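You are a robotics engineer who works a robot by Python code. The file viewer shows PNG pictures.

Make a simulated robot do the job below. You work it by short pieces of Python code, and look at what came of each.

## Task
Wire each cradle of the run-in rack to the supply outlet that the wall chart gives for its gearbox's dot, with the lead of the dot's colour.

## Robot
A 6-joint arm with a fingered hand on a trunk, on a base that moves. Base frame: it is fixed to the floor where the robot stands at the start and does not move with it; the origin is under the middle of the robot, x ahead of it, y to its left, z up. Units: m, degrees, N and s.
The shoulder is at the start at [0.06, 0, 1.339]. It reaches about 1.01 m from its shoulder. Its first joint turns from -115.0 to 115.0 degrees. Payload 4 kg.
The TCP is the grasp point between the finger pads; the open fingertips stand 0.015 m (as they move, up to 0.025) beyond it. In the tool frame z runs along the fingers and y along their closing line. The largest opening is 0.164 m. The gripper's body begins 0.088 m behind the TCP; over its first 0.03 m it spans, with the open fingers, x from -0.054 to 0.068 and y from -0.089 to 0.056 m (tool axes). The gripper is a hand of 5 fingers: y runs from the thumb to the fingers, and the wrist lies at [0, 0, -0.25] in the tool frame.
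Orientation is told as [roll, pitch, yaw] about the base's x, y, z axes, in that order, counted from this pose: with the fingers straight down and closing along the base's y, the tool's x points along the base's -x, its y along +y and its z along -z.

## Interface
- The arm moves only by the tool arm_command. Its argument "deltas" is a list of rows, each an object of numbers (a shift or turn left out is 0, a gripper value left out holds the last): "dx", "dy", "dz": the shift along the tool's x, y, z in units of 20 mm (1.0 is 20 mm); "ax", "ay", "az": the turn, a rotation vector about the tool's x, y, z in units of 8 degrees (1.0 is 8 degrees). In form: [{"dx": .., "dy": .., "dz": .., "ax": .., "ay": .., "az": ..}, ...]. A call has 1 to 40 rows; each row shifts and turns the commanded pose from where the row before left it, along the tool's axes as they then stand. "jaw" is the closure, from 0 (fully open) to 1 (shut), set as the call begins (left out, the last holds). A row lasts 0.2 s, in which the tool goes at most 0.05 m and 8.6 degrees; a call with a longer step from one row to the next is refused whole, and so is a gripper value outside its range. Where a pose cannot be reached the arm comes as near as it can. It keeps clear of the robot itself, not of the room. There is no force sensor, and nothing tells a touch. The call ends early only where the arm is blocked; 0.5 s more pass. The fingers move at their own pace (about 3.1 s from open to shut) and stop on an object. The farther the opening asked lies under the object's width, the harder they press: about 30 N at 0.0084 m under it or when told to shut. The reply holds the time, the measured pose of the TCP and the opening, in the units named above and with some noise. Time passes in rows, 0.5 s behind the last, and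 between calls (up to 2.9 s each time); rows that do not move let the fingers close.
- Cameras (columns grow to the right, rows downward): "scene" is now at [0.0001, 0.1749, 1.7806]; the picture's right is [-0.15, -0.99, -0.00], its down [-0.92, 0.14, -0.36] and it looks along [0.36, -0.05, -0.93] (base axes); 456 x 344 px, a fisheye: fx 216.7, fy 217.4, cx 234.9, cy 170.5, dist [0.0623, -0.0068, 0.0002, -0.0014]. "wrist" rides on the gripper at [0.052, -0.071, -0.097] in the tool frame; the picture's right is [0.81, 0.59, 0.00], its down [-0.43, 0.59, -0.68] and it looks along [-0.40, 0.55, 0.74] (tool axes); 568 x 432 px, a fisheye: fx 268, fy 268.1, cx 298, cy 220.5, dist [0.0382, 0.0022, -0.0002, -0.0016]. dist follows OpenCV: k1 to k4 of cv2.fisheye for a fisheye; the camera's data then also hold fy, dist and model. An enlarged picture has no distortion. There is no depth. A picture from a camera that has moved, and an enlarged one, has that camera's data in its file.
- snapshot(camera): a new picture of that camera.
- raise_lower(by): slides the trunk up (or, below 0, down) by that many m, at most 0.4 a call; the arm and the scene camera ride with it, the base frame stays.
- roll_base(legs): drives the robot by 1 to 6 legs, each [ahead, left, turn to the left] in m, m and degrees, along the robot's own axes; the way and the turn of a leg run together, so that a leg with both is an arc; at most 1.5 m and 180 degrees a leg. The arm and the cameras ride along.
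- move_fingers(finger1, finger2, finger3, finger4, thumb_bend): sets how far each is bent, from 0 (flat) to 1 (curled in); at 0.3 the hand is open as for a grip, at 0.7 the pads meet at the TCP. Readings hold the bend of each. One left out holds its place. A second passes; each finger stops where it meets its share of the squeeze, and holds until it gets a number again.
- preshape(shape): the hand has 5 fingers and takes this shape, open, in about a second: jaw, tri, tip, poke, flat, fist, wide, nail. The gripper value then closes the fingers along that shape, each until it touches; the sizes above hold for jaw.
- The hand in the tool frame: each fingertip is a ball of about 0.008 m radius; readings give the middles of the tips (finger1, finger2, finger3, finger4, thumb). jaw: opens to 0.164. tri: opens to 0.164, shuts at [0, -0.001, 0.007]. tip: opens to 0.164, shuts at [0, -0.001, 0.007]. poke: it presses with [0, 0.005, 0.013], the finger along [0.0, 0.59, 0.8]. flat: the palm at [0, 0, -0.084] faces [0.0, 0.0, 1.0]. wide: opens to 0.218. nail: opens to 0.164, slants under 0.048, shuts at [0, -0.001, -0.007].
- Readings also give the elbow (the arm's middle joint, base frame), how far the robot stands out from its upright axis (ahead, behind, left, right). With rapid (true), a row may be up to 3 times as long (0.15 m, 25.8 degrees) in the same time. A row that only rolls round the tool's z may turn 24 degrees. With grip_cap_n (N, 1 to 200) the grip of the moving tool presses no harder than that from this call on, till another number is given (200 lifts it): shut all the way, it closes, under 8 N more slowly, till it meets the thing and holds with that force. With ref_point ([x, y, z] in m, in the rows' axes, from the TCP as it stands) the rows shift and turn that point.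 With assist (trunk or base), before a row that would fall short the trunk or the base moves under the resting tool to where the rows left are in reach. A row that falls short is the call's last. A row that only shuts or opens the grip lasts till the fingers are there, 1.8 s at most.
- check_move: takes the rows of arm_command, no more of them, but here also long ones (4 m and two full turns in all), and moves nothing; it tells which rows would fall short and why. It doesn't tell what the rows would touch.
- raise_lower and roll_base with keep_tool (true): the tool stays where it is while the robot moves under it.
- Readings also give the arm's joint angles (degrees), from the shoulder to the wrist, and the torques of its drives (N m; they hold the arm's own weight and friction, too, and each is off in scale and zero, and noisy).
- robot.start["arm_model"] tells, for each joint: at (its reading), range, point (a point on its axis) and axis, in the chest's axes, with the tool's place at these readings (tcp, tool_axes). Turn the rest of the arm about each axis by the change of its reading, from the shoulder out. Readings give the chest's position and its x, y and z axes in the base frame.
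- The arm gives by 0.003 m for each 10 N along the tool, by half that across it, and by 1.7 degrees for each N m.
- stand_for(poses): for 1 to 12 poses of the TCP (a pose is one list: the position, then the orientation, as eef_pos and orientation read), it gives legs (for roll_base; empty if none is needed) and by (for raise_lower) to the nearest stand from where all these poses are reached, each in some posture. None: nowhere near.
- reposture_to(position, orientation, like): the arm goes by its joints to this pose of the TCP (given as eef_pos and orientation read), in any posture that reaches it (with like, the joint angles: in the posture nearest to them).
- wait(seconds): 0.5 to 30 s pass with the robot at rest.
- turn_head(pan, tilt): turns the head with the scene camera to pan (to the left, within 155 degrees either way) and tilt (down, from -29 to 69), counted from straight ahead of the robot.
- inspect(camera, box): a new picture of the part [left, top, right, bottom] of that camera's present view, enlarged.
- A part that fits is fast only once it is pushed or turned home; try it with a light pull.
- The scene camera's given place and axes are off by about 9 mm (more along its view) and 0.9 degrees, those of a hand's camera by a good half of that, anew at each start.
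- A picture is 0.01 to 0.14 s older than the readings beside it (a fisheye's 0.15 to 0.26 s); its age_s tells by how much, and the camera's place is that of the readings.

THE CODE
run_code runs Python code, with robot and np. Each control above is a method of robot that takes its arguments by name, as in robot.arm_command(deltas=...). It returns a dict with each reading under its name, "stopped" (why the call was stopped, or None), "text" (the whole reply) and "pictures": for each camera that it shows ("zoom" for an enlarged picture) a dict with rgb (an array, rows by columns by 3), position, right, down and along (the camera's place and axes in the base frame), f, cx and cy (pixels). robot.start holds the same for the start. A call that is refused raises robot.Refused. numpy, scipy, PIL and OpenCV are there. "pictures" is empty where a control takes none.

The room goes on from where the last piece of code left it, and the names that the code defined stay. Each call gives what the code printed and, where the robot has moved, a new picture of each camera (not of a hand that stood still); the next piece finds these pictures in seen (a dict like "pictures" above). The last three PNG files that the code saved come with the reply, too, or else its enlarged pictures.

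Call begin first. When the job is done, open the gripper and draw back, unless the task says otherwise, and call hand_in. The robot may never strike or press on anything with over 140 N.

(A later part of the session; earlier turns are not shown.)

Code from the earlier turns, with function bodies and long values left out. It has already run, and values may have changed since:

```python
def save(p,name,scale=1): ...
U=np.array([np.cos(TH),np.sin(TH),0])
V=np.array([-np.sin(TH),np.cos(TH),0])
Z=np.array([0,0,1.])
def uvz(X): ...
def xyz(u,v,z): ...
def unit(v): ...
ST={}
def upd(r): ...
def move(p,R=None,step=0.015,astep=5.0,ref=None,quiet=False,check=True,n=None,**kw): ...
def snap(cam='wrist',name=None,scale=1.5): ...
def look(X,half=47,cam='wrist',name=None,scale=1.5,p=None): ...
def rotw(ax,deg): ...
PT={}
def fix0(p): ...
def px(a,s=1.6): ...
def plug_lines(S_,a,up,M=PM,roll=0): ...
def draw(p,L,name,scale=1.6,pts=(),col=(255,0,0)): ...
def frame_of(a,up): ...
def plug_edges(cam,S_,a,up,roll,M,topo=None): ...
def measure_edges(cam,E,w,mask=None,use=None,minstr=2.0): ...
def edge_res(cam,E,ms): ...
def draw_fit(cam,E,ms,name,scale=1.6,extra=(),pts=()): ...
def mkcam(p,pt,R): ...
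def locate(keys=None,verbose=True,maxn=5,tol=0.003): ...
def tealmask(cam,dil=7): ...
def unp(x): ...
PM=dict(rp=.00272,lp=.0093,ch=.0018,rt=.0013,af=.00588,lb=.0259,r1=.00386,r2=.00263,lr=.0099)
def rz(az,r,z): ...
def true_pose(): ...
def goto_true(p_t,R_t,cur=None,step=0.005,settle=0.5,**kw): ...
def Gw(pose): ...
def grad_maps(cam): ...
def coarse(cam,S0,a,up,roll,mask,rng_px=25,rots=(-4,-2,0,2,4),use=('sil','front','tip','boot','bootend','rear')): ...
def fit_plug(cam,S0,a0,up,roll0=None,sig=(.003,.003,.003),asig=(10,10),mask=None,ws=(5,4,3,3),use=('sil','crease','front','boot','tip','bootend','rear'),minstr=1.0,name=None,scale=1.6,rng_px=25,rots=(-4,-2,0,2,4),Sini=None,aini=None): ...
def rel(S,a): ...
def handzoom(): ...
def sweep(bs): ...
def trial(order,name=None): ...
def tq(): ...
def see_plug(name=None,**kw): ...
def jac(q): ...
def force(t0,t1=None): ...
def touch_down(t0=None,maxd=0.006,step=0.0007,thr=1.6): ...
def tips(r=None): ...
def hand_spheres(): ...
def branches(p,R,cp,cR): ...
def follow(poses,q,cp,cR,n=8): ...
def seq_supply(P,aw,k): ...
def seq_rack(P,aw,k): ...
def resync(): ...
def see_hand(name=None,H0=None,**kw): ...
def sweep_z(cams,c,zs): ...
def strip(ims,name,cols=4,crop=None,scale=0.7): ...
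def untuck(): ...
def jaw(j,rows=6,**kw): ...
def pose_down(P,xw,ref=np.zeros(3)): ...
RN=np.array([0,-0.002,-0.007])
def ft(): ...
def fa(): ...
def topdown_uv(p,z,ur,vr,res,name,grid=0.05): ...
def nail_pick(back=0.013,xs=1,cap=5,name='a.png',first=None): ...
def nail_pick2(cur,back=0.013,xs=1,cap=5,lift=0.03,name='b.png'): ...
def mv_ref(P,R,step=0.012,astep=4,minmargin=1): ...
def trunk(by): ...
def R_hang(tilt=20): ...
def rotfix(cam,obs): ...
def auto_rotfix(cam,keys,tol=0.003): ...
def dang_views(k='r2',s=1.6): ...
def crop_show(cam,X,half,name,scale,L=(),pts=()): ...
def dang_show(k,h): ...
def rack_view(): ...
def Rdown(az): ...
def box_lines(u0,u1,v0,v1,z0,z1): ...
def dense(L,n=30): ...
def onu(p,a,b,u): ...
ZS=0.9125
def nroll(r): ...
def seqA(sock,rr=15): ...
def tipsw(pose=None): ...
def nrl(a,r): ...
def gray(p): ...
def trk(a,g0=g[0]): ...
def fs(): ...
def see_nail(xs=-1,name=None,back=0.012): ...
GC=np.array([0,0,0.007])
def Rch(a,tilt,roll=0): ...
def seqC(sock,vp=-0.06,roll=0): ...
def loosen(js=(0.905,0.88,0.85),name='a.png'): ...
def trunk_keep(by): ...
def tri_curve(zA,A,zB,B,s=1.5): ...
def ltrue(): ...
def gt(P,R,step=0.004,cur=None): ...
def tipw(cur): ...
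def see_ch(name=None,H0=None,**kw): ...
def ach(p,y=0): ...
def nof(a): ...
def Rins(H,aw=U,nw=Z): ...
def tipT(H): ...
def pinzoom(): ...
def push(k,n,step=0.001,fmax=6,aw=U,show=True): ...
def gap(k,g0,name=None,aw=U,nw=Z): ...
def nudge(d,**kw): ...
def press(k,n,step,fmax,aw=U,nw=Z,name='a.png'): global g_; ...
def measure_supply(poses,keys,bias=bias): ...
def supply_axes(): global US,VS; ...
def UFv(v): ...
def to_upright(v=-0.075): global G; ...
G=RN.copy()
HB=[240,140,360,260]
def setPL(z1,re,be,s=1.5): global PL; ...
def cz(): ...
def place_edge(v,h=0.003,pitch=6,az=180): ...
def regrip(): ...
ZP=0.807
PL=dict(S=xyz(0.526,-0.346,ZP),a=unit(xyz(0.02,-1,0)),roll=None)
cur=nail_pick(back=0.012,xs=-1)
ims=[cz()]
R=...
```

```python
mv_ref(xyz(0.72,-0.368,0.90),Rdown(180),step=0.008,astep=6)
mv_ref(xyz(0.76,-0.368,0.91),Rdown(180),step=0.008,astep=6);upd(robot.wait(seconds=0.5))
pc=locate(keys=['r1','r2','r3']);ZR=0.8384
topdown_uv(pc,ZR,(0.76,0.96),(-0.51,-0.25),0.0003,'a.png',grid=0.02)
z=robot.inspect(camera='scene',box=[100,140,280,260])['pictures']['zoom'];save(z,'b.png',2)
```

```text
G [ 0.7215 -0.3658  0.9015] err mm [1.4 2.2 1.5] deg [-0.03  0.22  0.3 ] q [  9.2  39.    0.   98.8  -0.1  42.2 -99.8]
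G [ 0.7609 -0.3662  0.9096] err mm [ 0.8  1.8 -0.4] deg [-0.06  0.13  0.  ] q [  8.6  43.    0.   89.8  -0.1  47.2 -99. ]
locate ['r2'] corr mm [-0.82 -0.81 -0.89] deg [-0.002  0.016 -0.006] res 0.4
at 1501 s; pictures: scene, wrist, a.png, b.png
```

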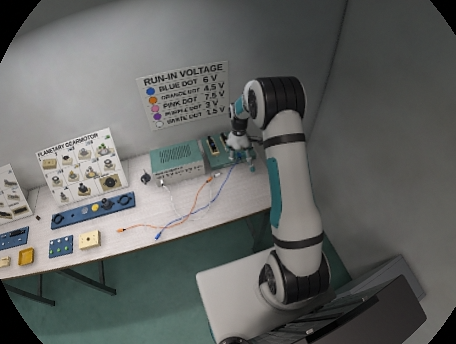

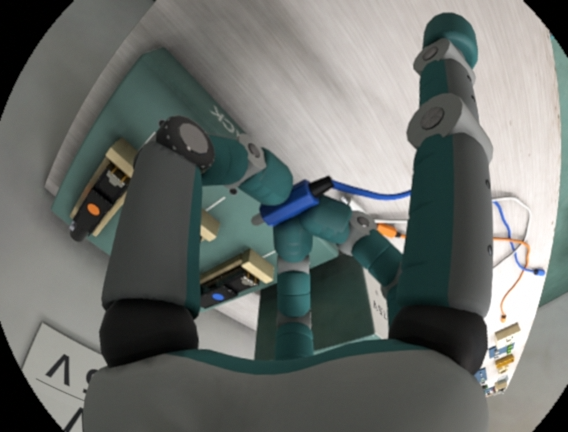

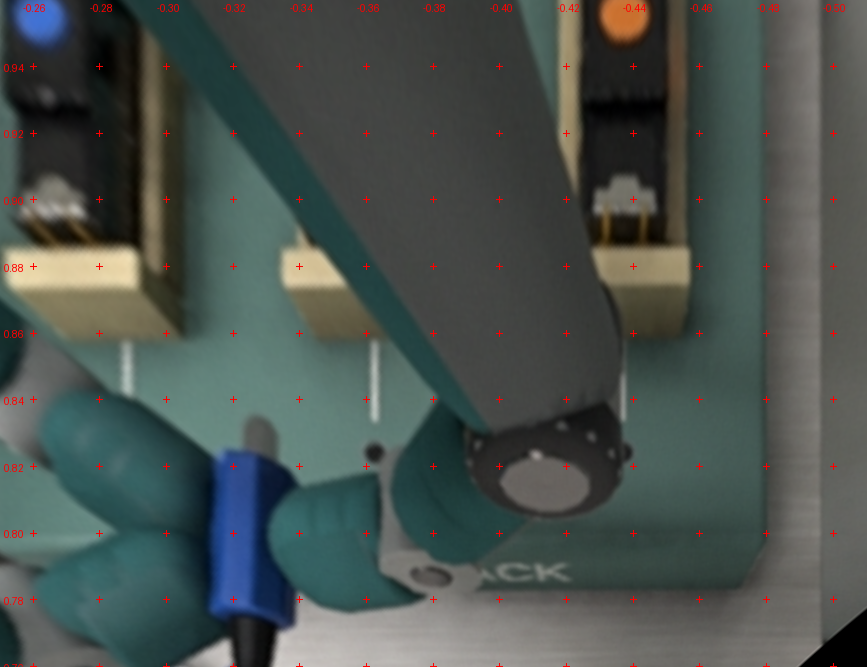

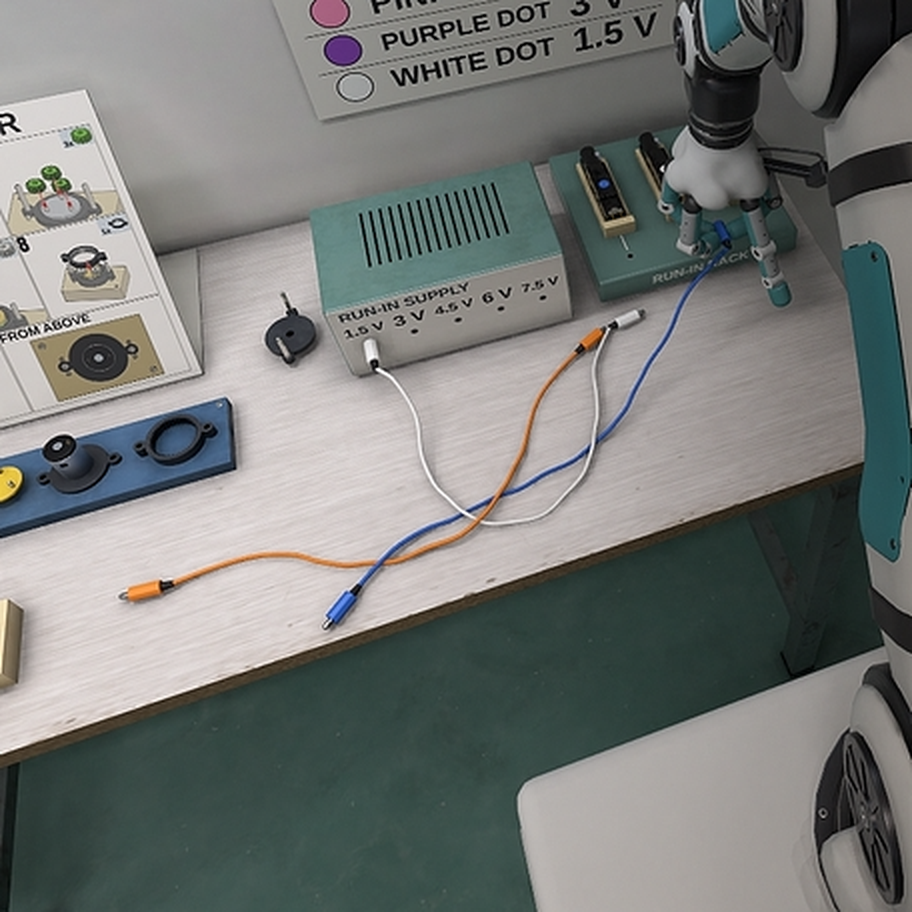

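```python
UR=0.799
def place_at(UF,ztop,v,h=0.003,pitch=6,az=180,along=None):
    Rp=rotw(V,-pitch)@Rdown(az);a=rotw(Z,az-180)@U
    mv_ref(xyz(UF+0.012,v,ztop+0.024),Rp,step=0.008);upd(robot.wait(seconds=0.5))
    H=see_nail();rear=H['S'][0]+PM['lb'];t0=tq()
    Pg=xyz(UF,v,ztop+0.0135)+(rear-h)*a
    goto_true(Pg-Rp@RN,Rp,step=0.004,quiet=True);print(uvz(Gw(true_pose())),force(t0).round(1))
    goto_true(Pg-0.0042*Z-Rp@RN,Rp,step=0.002,quiet=True);print(uvz(Gw(true_pose())),force(t0).round(1),fa())
    return t0
mv_ref(xyz(0.80,-0.41,0.925),Rdown(180),step=0.008)
mv_ref(xyz(0.83,-0.42,0.925),Rdown(180),step=0.008)
mv_ref(xyz(0.81,-0.368,0.915),Rdown(180),step=0.008)
mv_ref(xyz(0.81,-0.368,0.88),rotw(V,-6)@Rdown(180),step=0.008);upd(robot.wait(seconds=0.5))
z=robot.inspect(camera='scene',box=[140,130,280,250])['pictures']['zoom'];save(z,'b.png',2)
```

```text
G [ 0.801  -0.4082  0.926 ] err mm [1.  1.8 1. ] deg [0.03 0.09 0.  ] q [  11.7   48.     0.    77.9    0.    54.  -102.1]
G [ 0.832  -0.4179  0.925 ] err mm [2.  2.1 0. ] deg [-0.06  0.13  0.  ] q [  11.9   53.1    0.    68.6    0.    58.2 -102.4]
G [ 0.8116 -0.3663  0.9151] err mm [1.6 1.7 0.1] deg [-0.09  0.03  0.  ] q [  7.8  49.3   0.   77.1  -0.1  53.5 -98.2]
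G [ 0.8103 -0.3654  0.8802] err mm [0.3 2.6 0.2] deg [-0.  -0.   0.3] q [  8.2  49.2   0.   83.7   1.6  41.1 -99.9]
at 1508 s; pictures: scene, wrist, b.png
```

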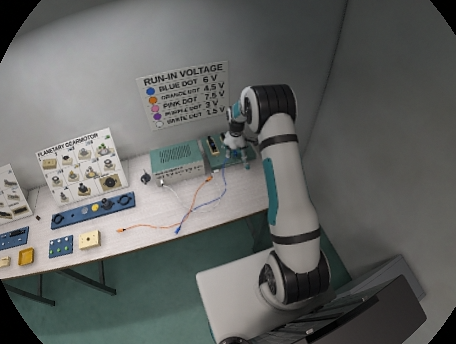

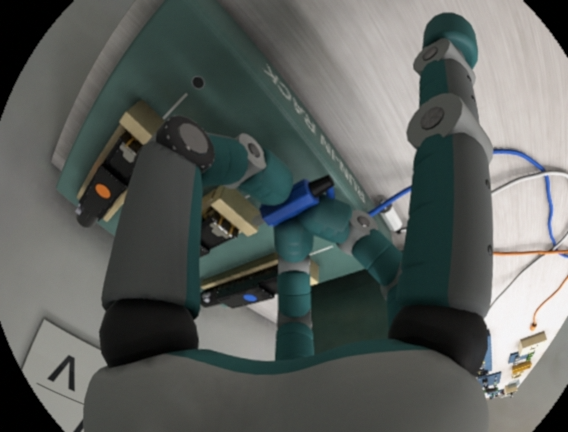

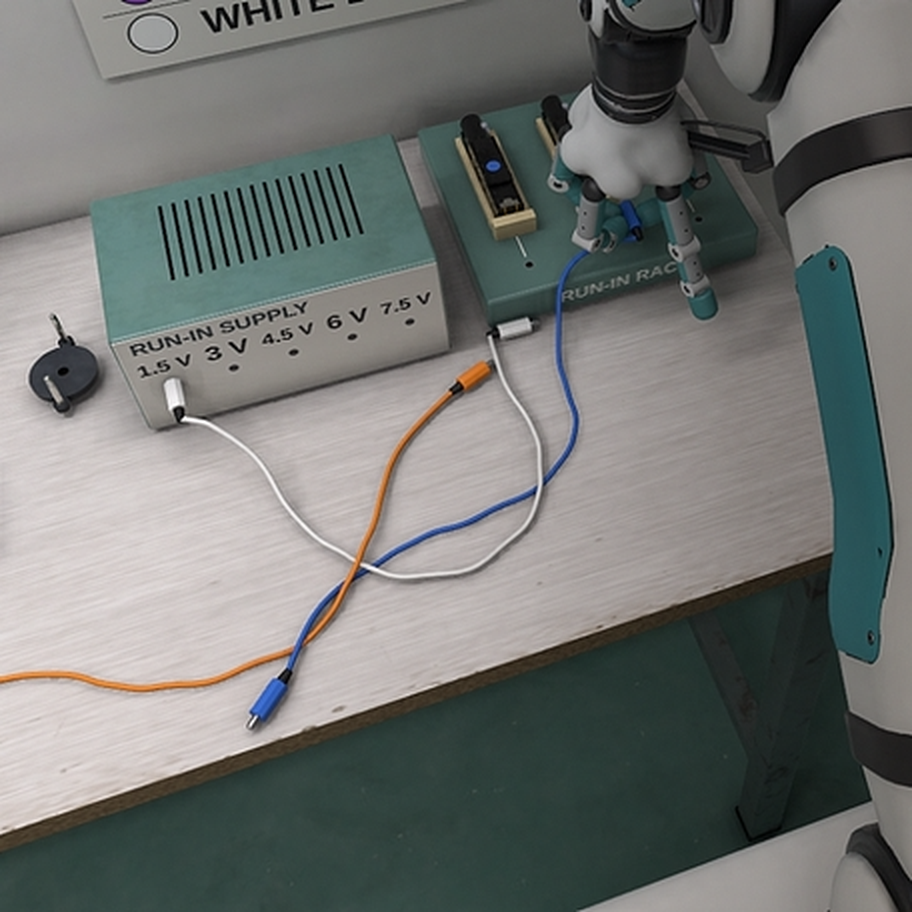

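```python
mv_ref(xyz(0.80,-0.368,0.92),Rdown(180),step=0.008)
mv_ref(xyz(0.75,-0.32,0.95),Rdown(180),step=0.008)
mv_ref(xyz(0.76,-0.20,0.955),Rdown(180),step=0.008)
mv_ref(xyz(0.79,-0.15,0.94),Rdown(180),step=0.008);upd(robot.wait(seconds=1))
z=robot.inspect(camera='scene',box=[140,130,280,250])['pictures']['zoom'];save(z,'b.png',2)
```

```text
G [ 0.8021 -0.3667  0.9201] err mm [2.1 1.3 0.1] deg [-0.13 -0.06  0.1 ] q [  7.9  47.3   0.   79.9  -0.1  52.6 -98.2]
G [ 0.7514 -0.3172  0.9512] err mm [1.4 2.8 1.2] deg [-0.22 -0.03  0.1 ] q [  3.9  36.9   0.   93.5  -0.2  49.4 -94.2]
G [ 0.7598 -0.1975  0.9555] err mm [-0.2  2.5  0.5] deg [-0.26 -0.12 -0.1 ] q [ -7.9  38.1   0.   90.5  -0.2  51.2 -82.5]
G [ 0.7904 -0.1488  0.9392] err mm [ 0.5  1.2 -0.8] deg [-0.26 -0.12 -0.1 ] q [-11.9  44.8   0.   81.4  -0.2  53.6 -78.4]
at 1519 s; pictures: scene, wrist, b.png
```

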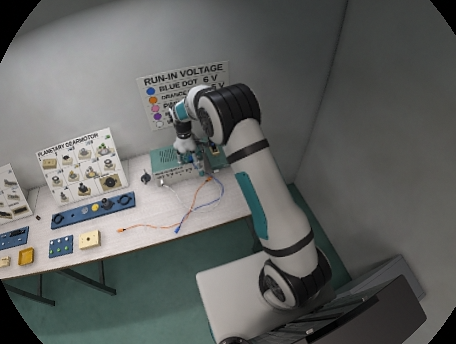

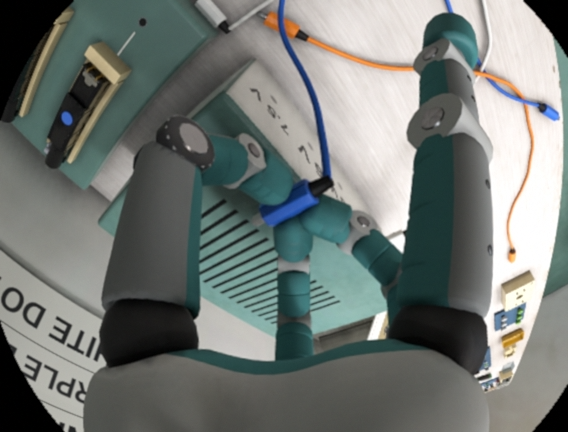

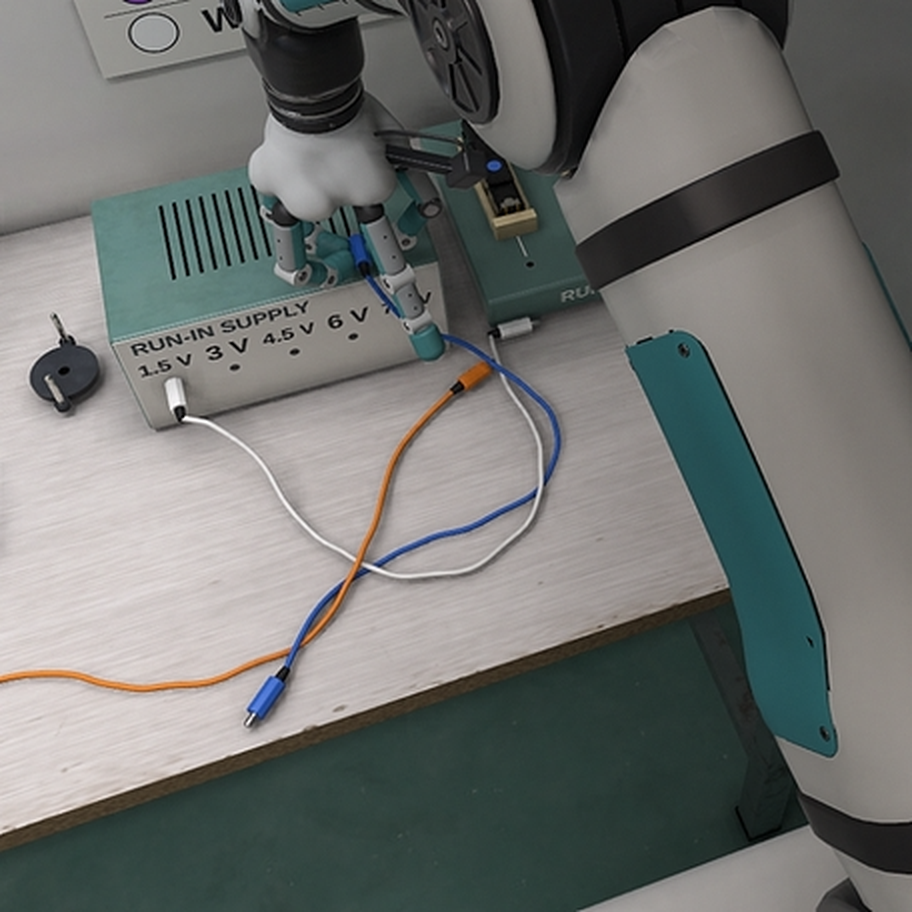

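```python
t0=place_at(UFv(-0.16),ZS,-0.16,h=0.003)
loosen(js=(0.91,0.897))
```

```text
G [ 0.7981 -0.1585  0.9351] err mm [ 0.2  1.5 -1.4] deg [0.25 0.12 0.02] q [-11.2  42.6   0.   86.2  -1.2  45.3 -78.4]
in nail S [-12.6  -5.7  -6.7] a [-1.    -0.011  0.024] score 38.9 92
[ 0.7955 -0.1609  0.9283] [-0.2  0.1  0.4]
[ 0.7964 -0.16    0.9219] [-0.1 -0.2  1.6] [[95, -31, 3], [6, 7, -10], [-8, 6, -8], [-89, -30, 4], [0, -17, -7]]
0.0162
at 1529 s; pictures: scene, wrist, a.png
```

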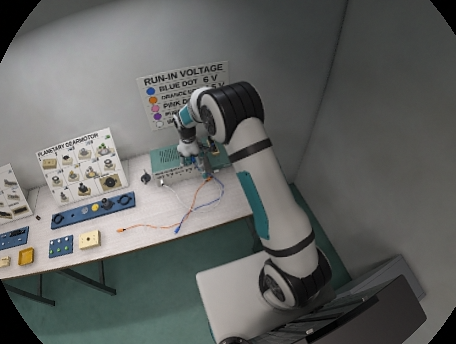

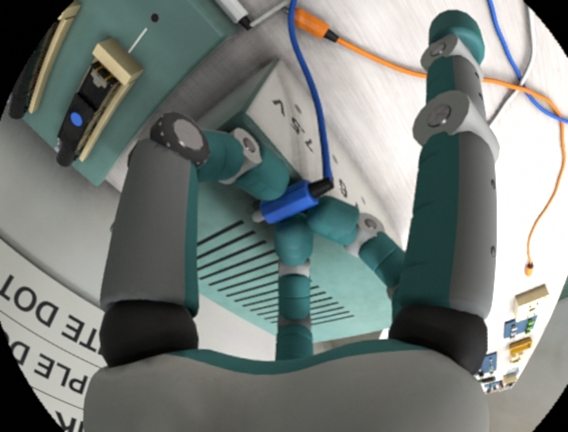

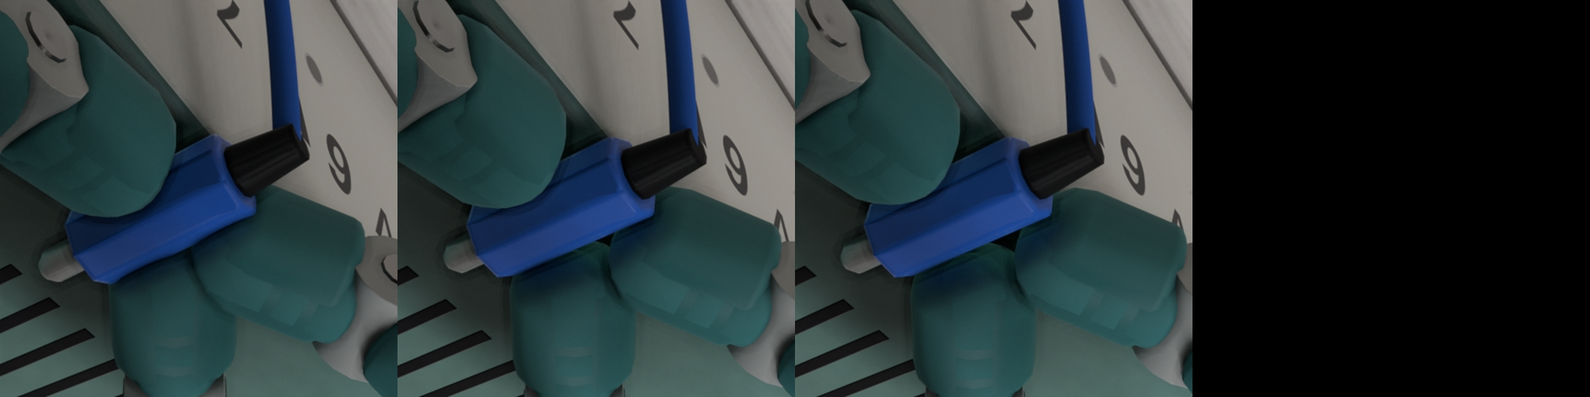

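```python
ims=[]
for j in (0.88,0.86):
    jaw(j,4);upd(robot.wait(seconds=1));ims.append(handzoom());print(ST['r']['opening'])
strip(ims,'a.png',cols=2,scale=1)
```

```text
0.0187
0.0222
at 1533 s; pictures: scene, wrist, a.png
```

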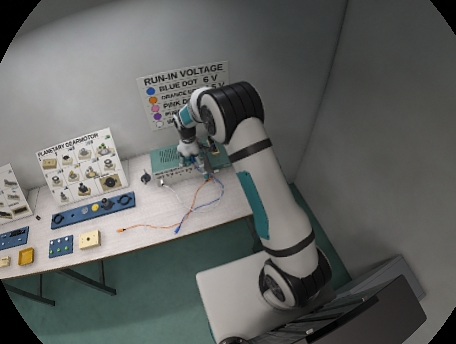

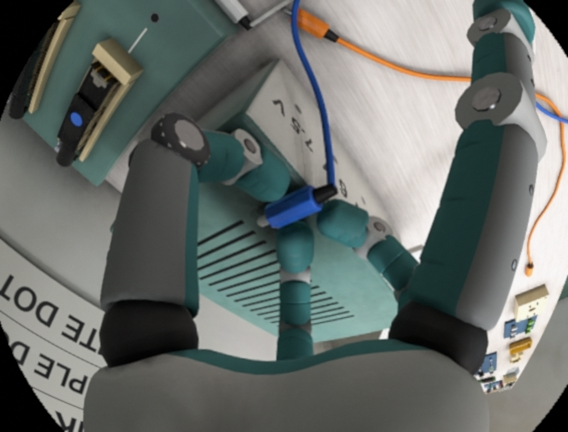

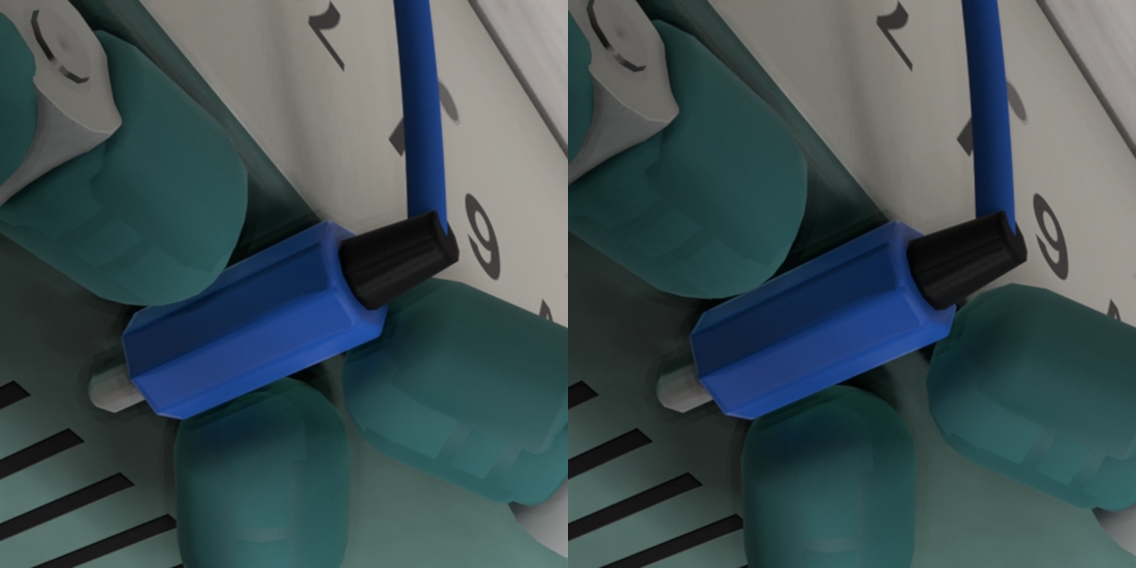

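```python
def lift_off():
    move(ST['cp_']+0.006*Z,step=0.002,quiet=True);move(ST['cp_']+0.012*Z,step=0.006,quiet=True);upd(robot.wait(seconds=1))
def to_chuck(v,zt=1.021):
    global G,HB
    G=RN.copy();move(ST['cp_']+0.05*Z,step=0.012,quiet=True)
    mv_ref(xyz(0.72,v,1.0),Rdown(180),step=0.015)
    upd(robot.preshape(shape='tri'));jaw(0.7,10,grip_cap_n=200);G=GC.copy();HB=[225,100,365,240]
    mv_ref(xyz(0.72,v,1.0),Rch(U,45),step=0.015,astep=5)
    trunk_keep(zt-ST['cp'][2])
lift_off();ZP=ZS+0.006
PL=dict(S=xyz(0.808,-0.161,ZP),a=U.copy(),roll=None);cur=see_plug('c.png')
G=GC.copy();R1=Rch(U,45)
print(follow([(xyz(0.72,-0.1,1.0)-Rdown(180)@RN,Rdown(180)),(xyz(0.72,-0.1,1.0)-R1@G,R1)],ST['q'],ST['cp'],ST['cR'],n=12))
for P,t in ((xyz(0.745,-0.16,0.935),40),(xyz(0.783,-0.16,0.92),40),(PT['s4']-0.03*U,33)):
    R=Rch(U,t);print(branches(P-R@G,R,ST['cp']+(1.021-ST['cp'][2])*Z,ST['cR']))
```

```text
plug [ 0.8097 -0.1594  0.9185] [ 0.9998 -0.0081 -0.0186] score 48.8 86 [ 0.99  1.09 -0.97] [-1.1  0.5]
(np.float64(18.316344389570418), np.float64(19.125791731174647), array([-11.2,  42.1,   0. ,  86.4,  -1.3,  45.7, -78.3]), array([ -25.5185,   16.9903,    0.    ,  128.6837, -113.8076,   19.1258,  -46.584 ]))
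[array([ -16.8434,    6.895 ,    0.    ,  129.4658, -112.6478,   13.5541,  -55.966 ]), array([-16.8434,   6.895 ,   0.    , 129.4658,  67.3522, -13.5541, 124.034 ])]
[array([ -15.3937,   13.54  ,    0.    ,  123.4273, -117.8431,   12.9127,  -51.7125]), array([-15.3937,  13.54  ,   0.    , 123.4273,  62.1569, -12.9127, 128.2875])]
[array([ -20.7778,   21.8651,    0.    ,  130.541 , -146.8475,   32.2288,  -17.4288]), array([-20.7778,  21.8651,   0.    , 130.541 ,  33.1525, -32.2288, 162.5712])]
at 1537 s; pictures: scene, wrist, c.png
```

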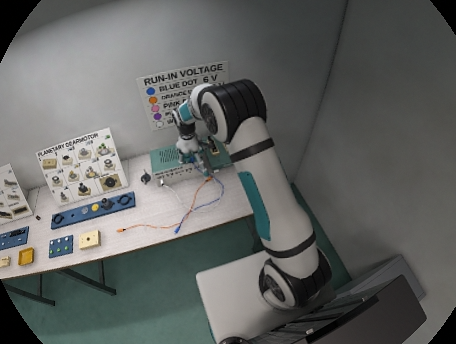

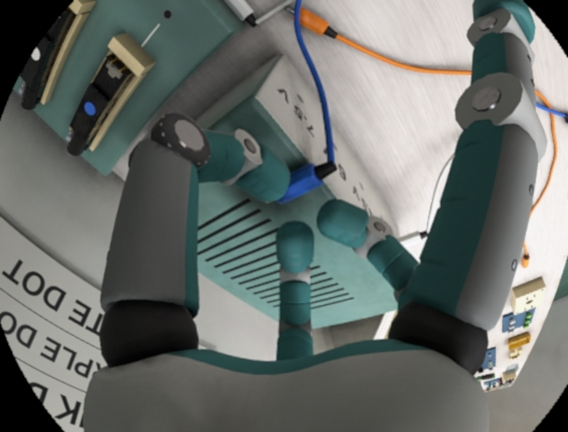

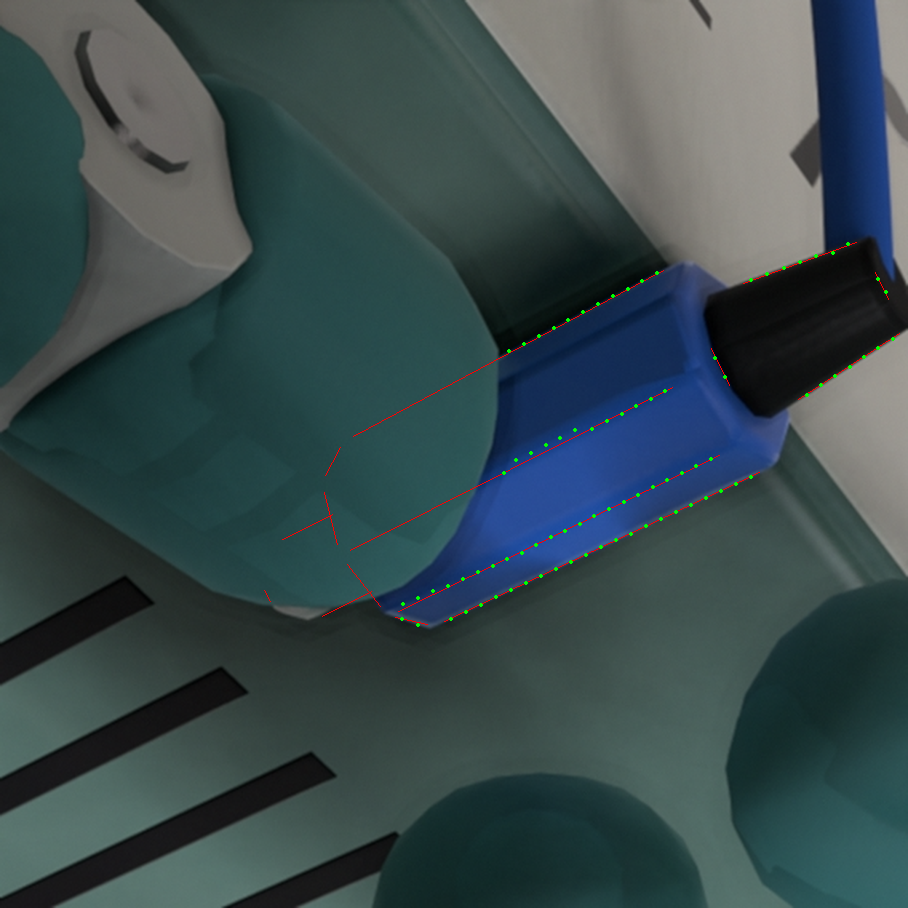

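```python
import inspect as _i
names=['to_chuck','to_upright','gt','tipw','tri_curve','see_ch','Rins','tipT','push','press','nudge','gap','Rch','mv_ref','locate','look','snap','save','handzoom','jaw','force','tq']
to_chuck(-0.10)
print(uvz(Gw(ltrue())), ST['q'])
p=snap(name='a.png'); s=snap('scene',name='b.png',scale=2)
```

```text
G [ 0.7193 -0.1015  1.0006] err mm [-0.7 -1.5  0.6] deg [0. 0. 0.] q [-18.1  31.5   0.   94.    0.1  54.2 -72.4]
G [ 0.7184 -0.1     1.0005] err mm [-1.6 -0.1  0.5] deg [0.  0.  0.4] q [ -25.6   16.9    0.   128.7 -114.    18.8  -46.6]
trunk 1.025 [array([-1.4,  1.2,  0.8]), array([-0. ,  0. ,  0.3])] [ -25.6    0.7    0.   123.1  -52.4   22.  -111.4] [ 0.2132 -0.2543  1.3755]
[ 0.7189 -0.1006  1.0012] [ -25.6    0.7    0.   123.1  -52.4   22.  -111.4]
at 1552 s; pictures: scene, wrist, a.png, b.png
```

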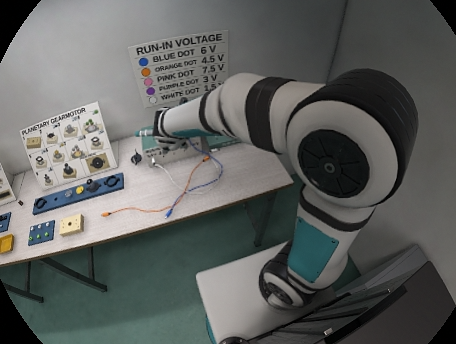

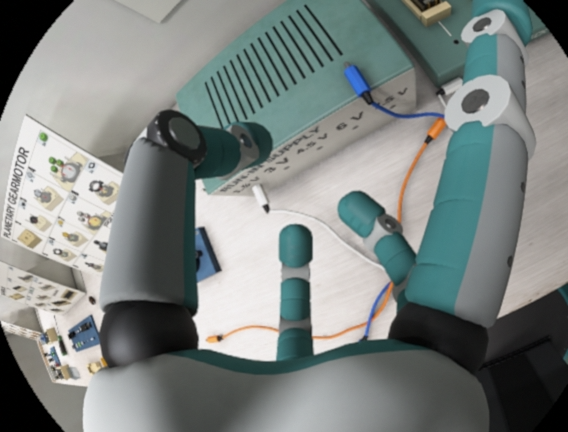

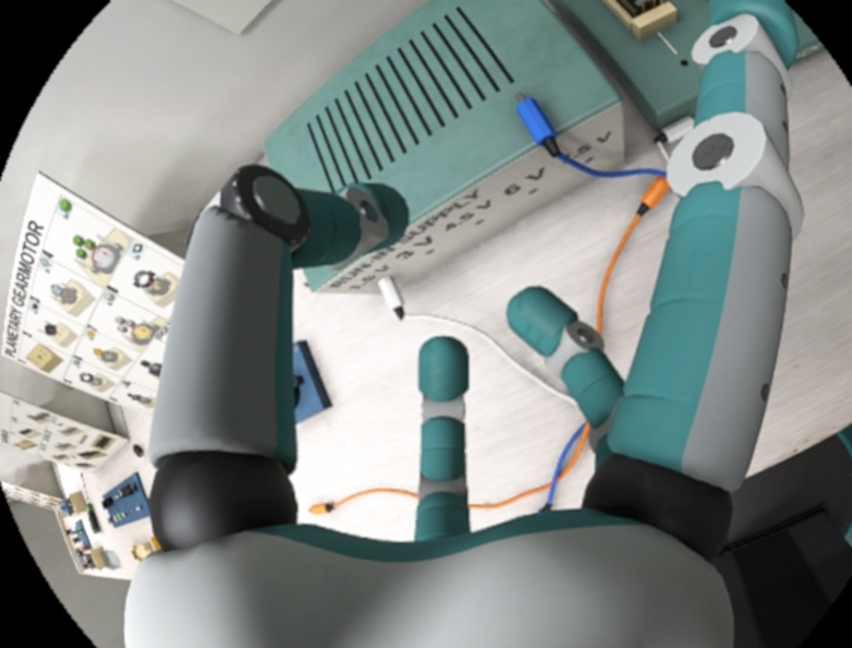

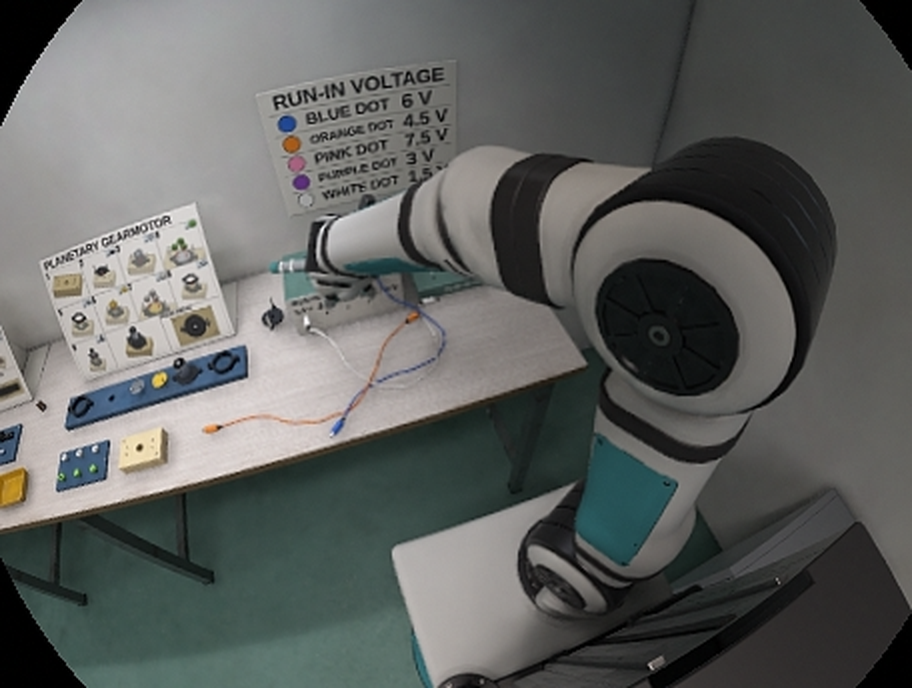

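```python
ZP=0.9185
pc=locate(); zA=mkcam(look(PL['S']-0.04*U-0.015*Z-0.01*V,70,p=pc,name='a.png'),*pc['tool'])
RC=Rch(U,40)
mv_ref(xyz(0.735,-0.162,0.96),RC,step=0.01)
upd(robot.wait(seconds=0.6))
pc=locate(); zB=mkcam(look(PL['S']-0.04*U-0.015*Z-0.01*V,90,p=pc,name='b.png'),*pc['tool'])
print(tipw(pc['tool']))
```

```text
locate ['s2', 's3', 's4', 's5', 'r1'] corr mm [-0.05 -1.38 -0.38] deg [-0.005  0.007  0.111] res 1.3
G [ 0.7355 -0.1624  0.9601] err mm [ 0.5 -0.4  0.1] deg [0.01 0.32 0.2 ] q [-17.    3.3   0.  130.1 -99.3  12.6 -69.6]
locate ['s2', 's3', 's4', 's5', 'r1'] corr mm [-0.39 -1.45 -0.52] deg [-0.011  0.009  0.089] res 1.0
[[717.5, -182.4, 938.8], [717.8, -144.2, 939.5], [755.0, -163.2, 984.4]]
at 1555 s; pictures: scene, wrist, a.png, b.png
```

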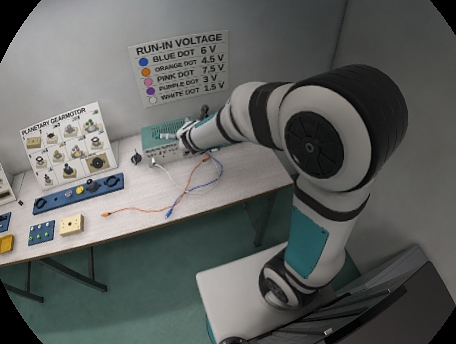

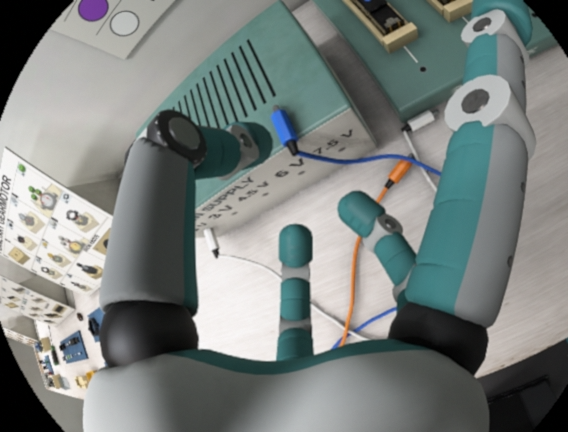

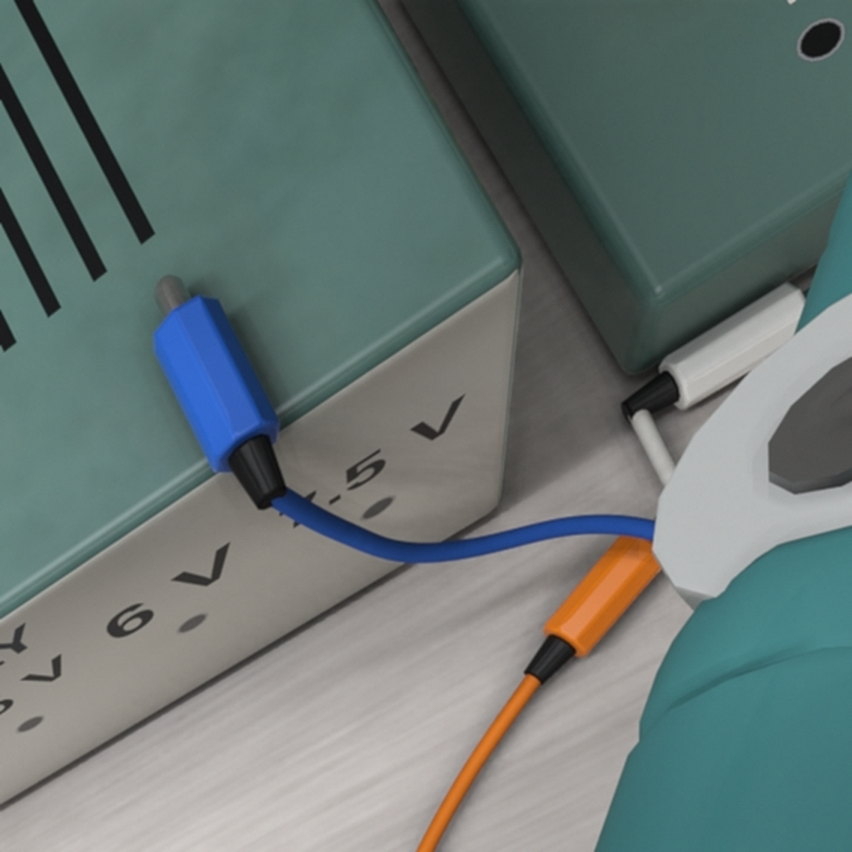

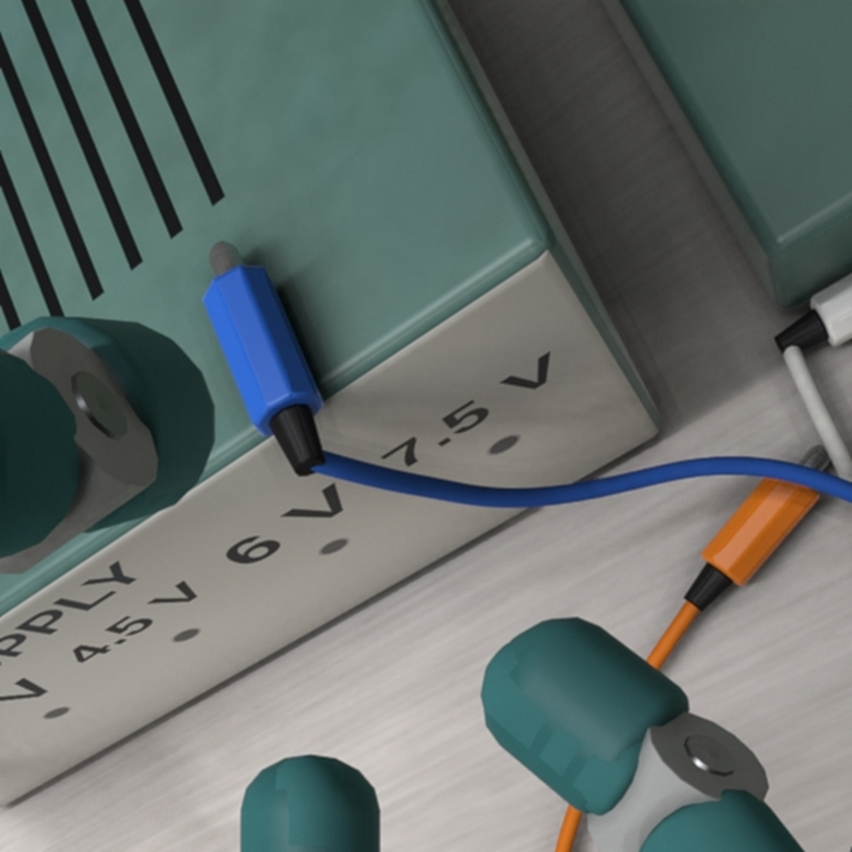

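```python
cord=tri_curve(zA,[(275,497),(310,518),(360,543),(420,553),(500,541),(580,525),(640,527)],zB,[(312,462),(360,473),(420,486),(480,495),(540,496),(600,486),(660,474),(730,466),(790,472),(850,492)])
cur=see_plug('a.png')
```

```text
(275, 497) [318. 463.] [ 774.6 -159.5  916.2] 0.02
(310, 518) [376. 476.] [ 773.5 -163.7  901.5] 0.01
(360, 543) [456. 491.] [ 772.2 -170.8  878.6] 0.03
(420, 553) [533. 496.] [ 769.4 -181.2  861.2] 0.0
(500, 541) [628. 480.] [ 768.  -197.9  842.9] 0.01
(580, 525) [704. 469.] [ 762.5 -212.3  841.1] 0.02
(640, 527) [772. 470.] [ 758.  -223.9  830.6] 0.03
plug [ 0.8105 -0.1581  0.9185] [ 0.9998 -0.0213 -0.0046] score 32.0 76 [ 0.63  0.17 -1.24] [-0.3  0.8]
at 1555 s; pictures: a.png
```

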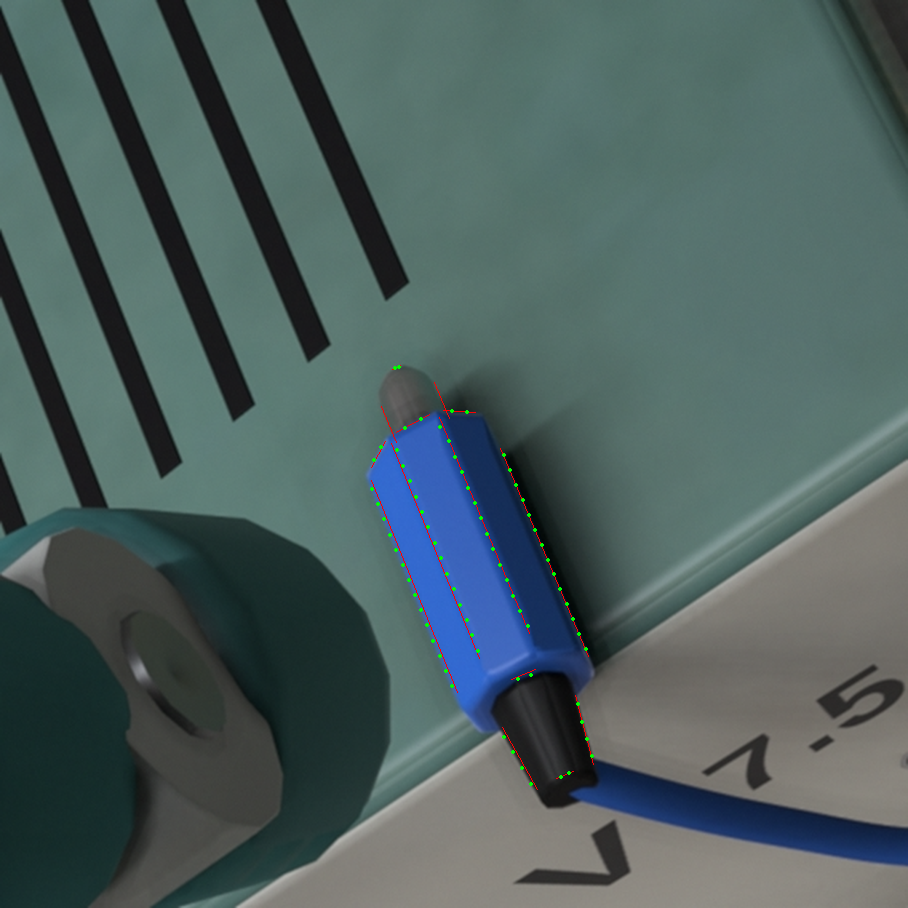

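```python
jaw(0.66,4,grip_cap_n=200)
cur=gt(xyz(0.755,-0.1615,0.921),RC,step=0.008); print(tipw(cur),ST['q'])
ims=[handzoom()]
t0=tq()
cur=gt(xyz(0.775,-0.1615,0.9205),RC,step=0.004,cur=cur); print(tipw(cur),force(t0).round(1))
ims.append(handzoom())
strip(ims,'a.png')
```

```text
ring [ 755.  -160.9  921.2] want [ 755.  -161.5  921. ]
[[736.0, -182.4, 898.9], [736.3, -140.1, 898.2], [777.1, -160.7, 949.7]] [ -16.6   10.5    0.   128.  -120.4   14.2  -48.2]
ring [ 774.6 -161.2  920.9] want [ 775.  -161.5  920.5]
[[755.6, -182.7, 898.5], [756.3, -140.4, 897.7], [796.5, -161.1, 949.6]] [ 1.8 -0.1 -1.6]
at 1560 s; pictures: scene, wrist, a.png
```

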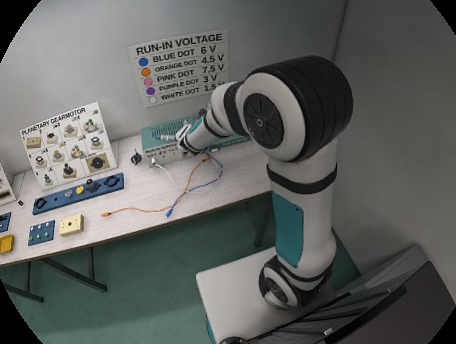

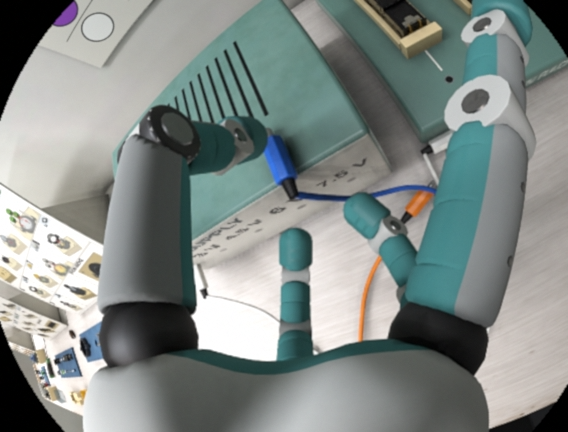

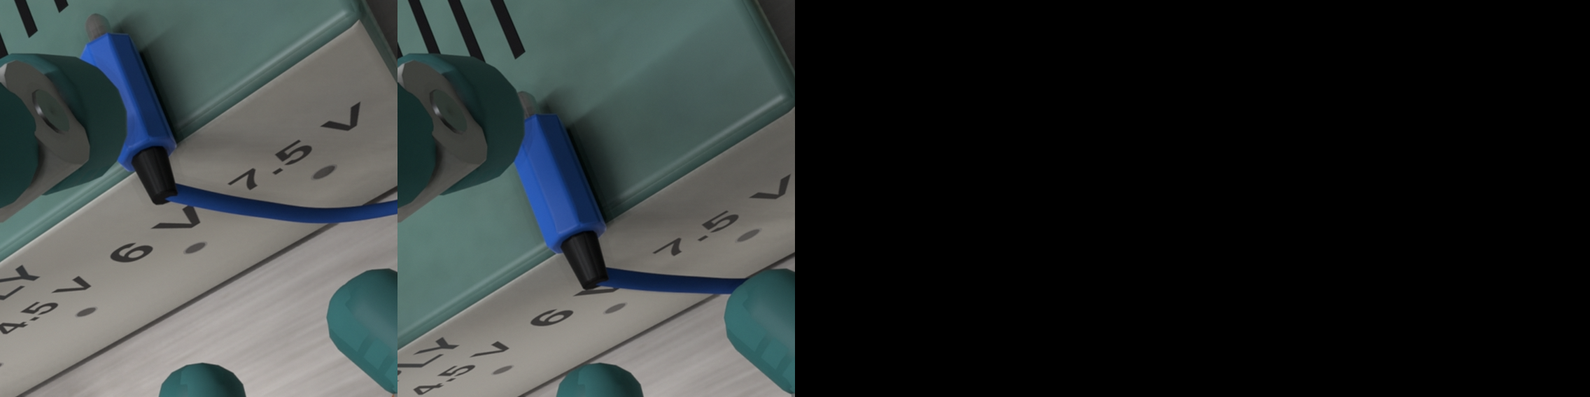

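```python
ims=[]
cur=gt(xyz(0.7845,-0.161,0.9200),RC,step=0.003,cur=cur); print(tipw(cur),force(t0).round(1));ims.append(handzoom())
jaw(0.78,4);upd(robot.wait(seconds=0.5));cur=ltrue();print(tipw(cur),force(t0).round(1));ims.append(handzoom())
cur=gt(xyz(0.7850,-0.1595,0.9197),RC,step=0.002,cur=cur); print(tipw(cur),force(t0).round(1));ims.append(handzoom())
strip(ims,'a.png')
```

```text
ring [ 784.1 -161.4  919.3] want [ 784.5 -161.   920. ]
[[765.0, -182.9, 896.9], [765.5, -140.6, 896.3], [806.2, -161.4, 947.8]] [ 3.2 -0.1 -2.7]
[[769.4, -176.7, 904.5], [769.9, -146.8, 902.9], [800.3, -161.5, 938.7]] [ 2.7 -0.2 -2.5]
ring [ 785.7 -159.4  919.7] want [ 785.  -159.5  919.7]
[[771.1, -174.6, 904.8], [771.6, -144.7, 903.2], [802.0, -159.4, 939.0]] [ 2.7 -0.5 -2.7]
at 1565 s; pictures: scene, wrist, a.png
```

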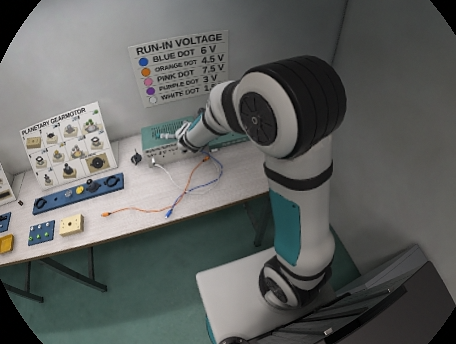

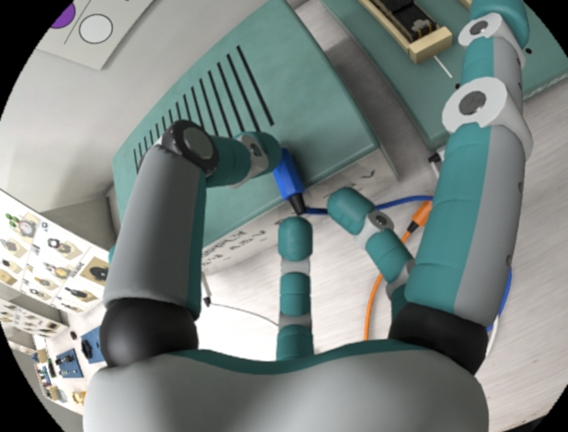

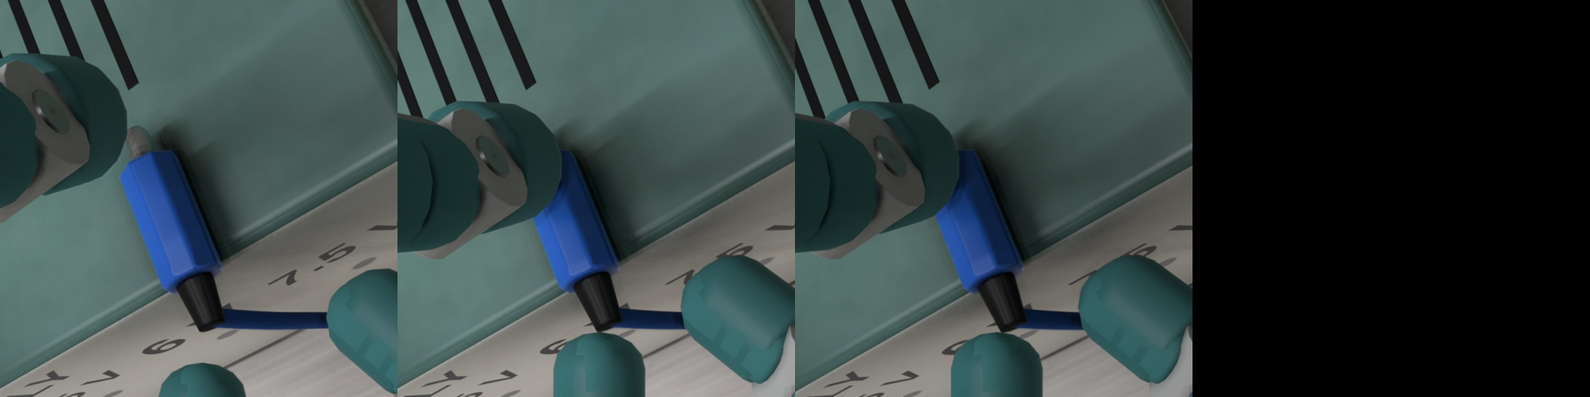

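```python
ims=[]
jaw(0.84,4);upd(robot.wait(seconds=0.5));cur=ltrue();print(tipw(cur),force(t0).round(1));ims.append(handzoom())
cur=gt(xyz(0.7845,-0.1582,0.9195),RC,step=0.001,cur=cur); print(tipw(cur),force(t0).round(1));ims.append(handzoom())
jaw(0.875,4);upd(robot.wait(seconds=0.5));cur=ltrue();print(tipw(cur),force(t0).round(1));ims.append(handzoom())
strip(ims,'a.png');print(UFv(-0.158))
```

```text
[[773.7, -171.7, 907.7], [773.4, -148.1, 906.2], [798.6, -159.8, 935.0]] [ 2.6 -0.3 -2.4]
ring [ 784.2 -158.1  920.3] want [ 784.5 -158.2  919.5]
[[772.9, -170.1, 908.4], [772.5, -146.5, 906.8], [797.6, -157.9, 935.8]] [ 2.9 -0.2 -2.6]
[[775.8, -167.7, 908.6], [774.1, -146.2, 909.0], [796.9, -155.6, 934.4]] [ 2.9 -0.2 -2.7]
0.7858801000429194
at 1571 s; pictures: scene, wrist, a.png
```

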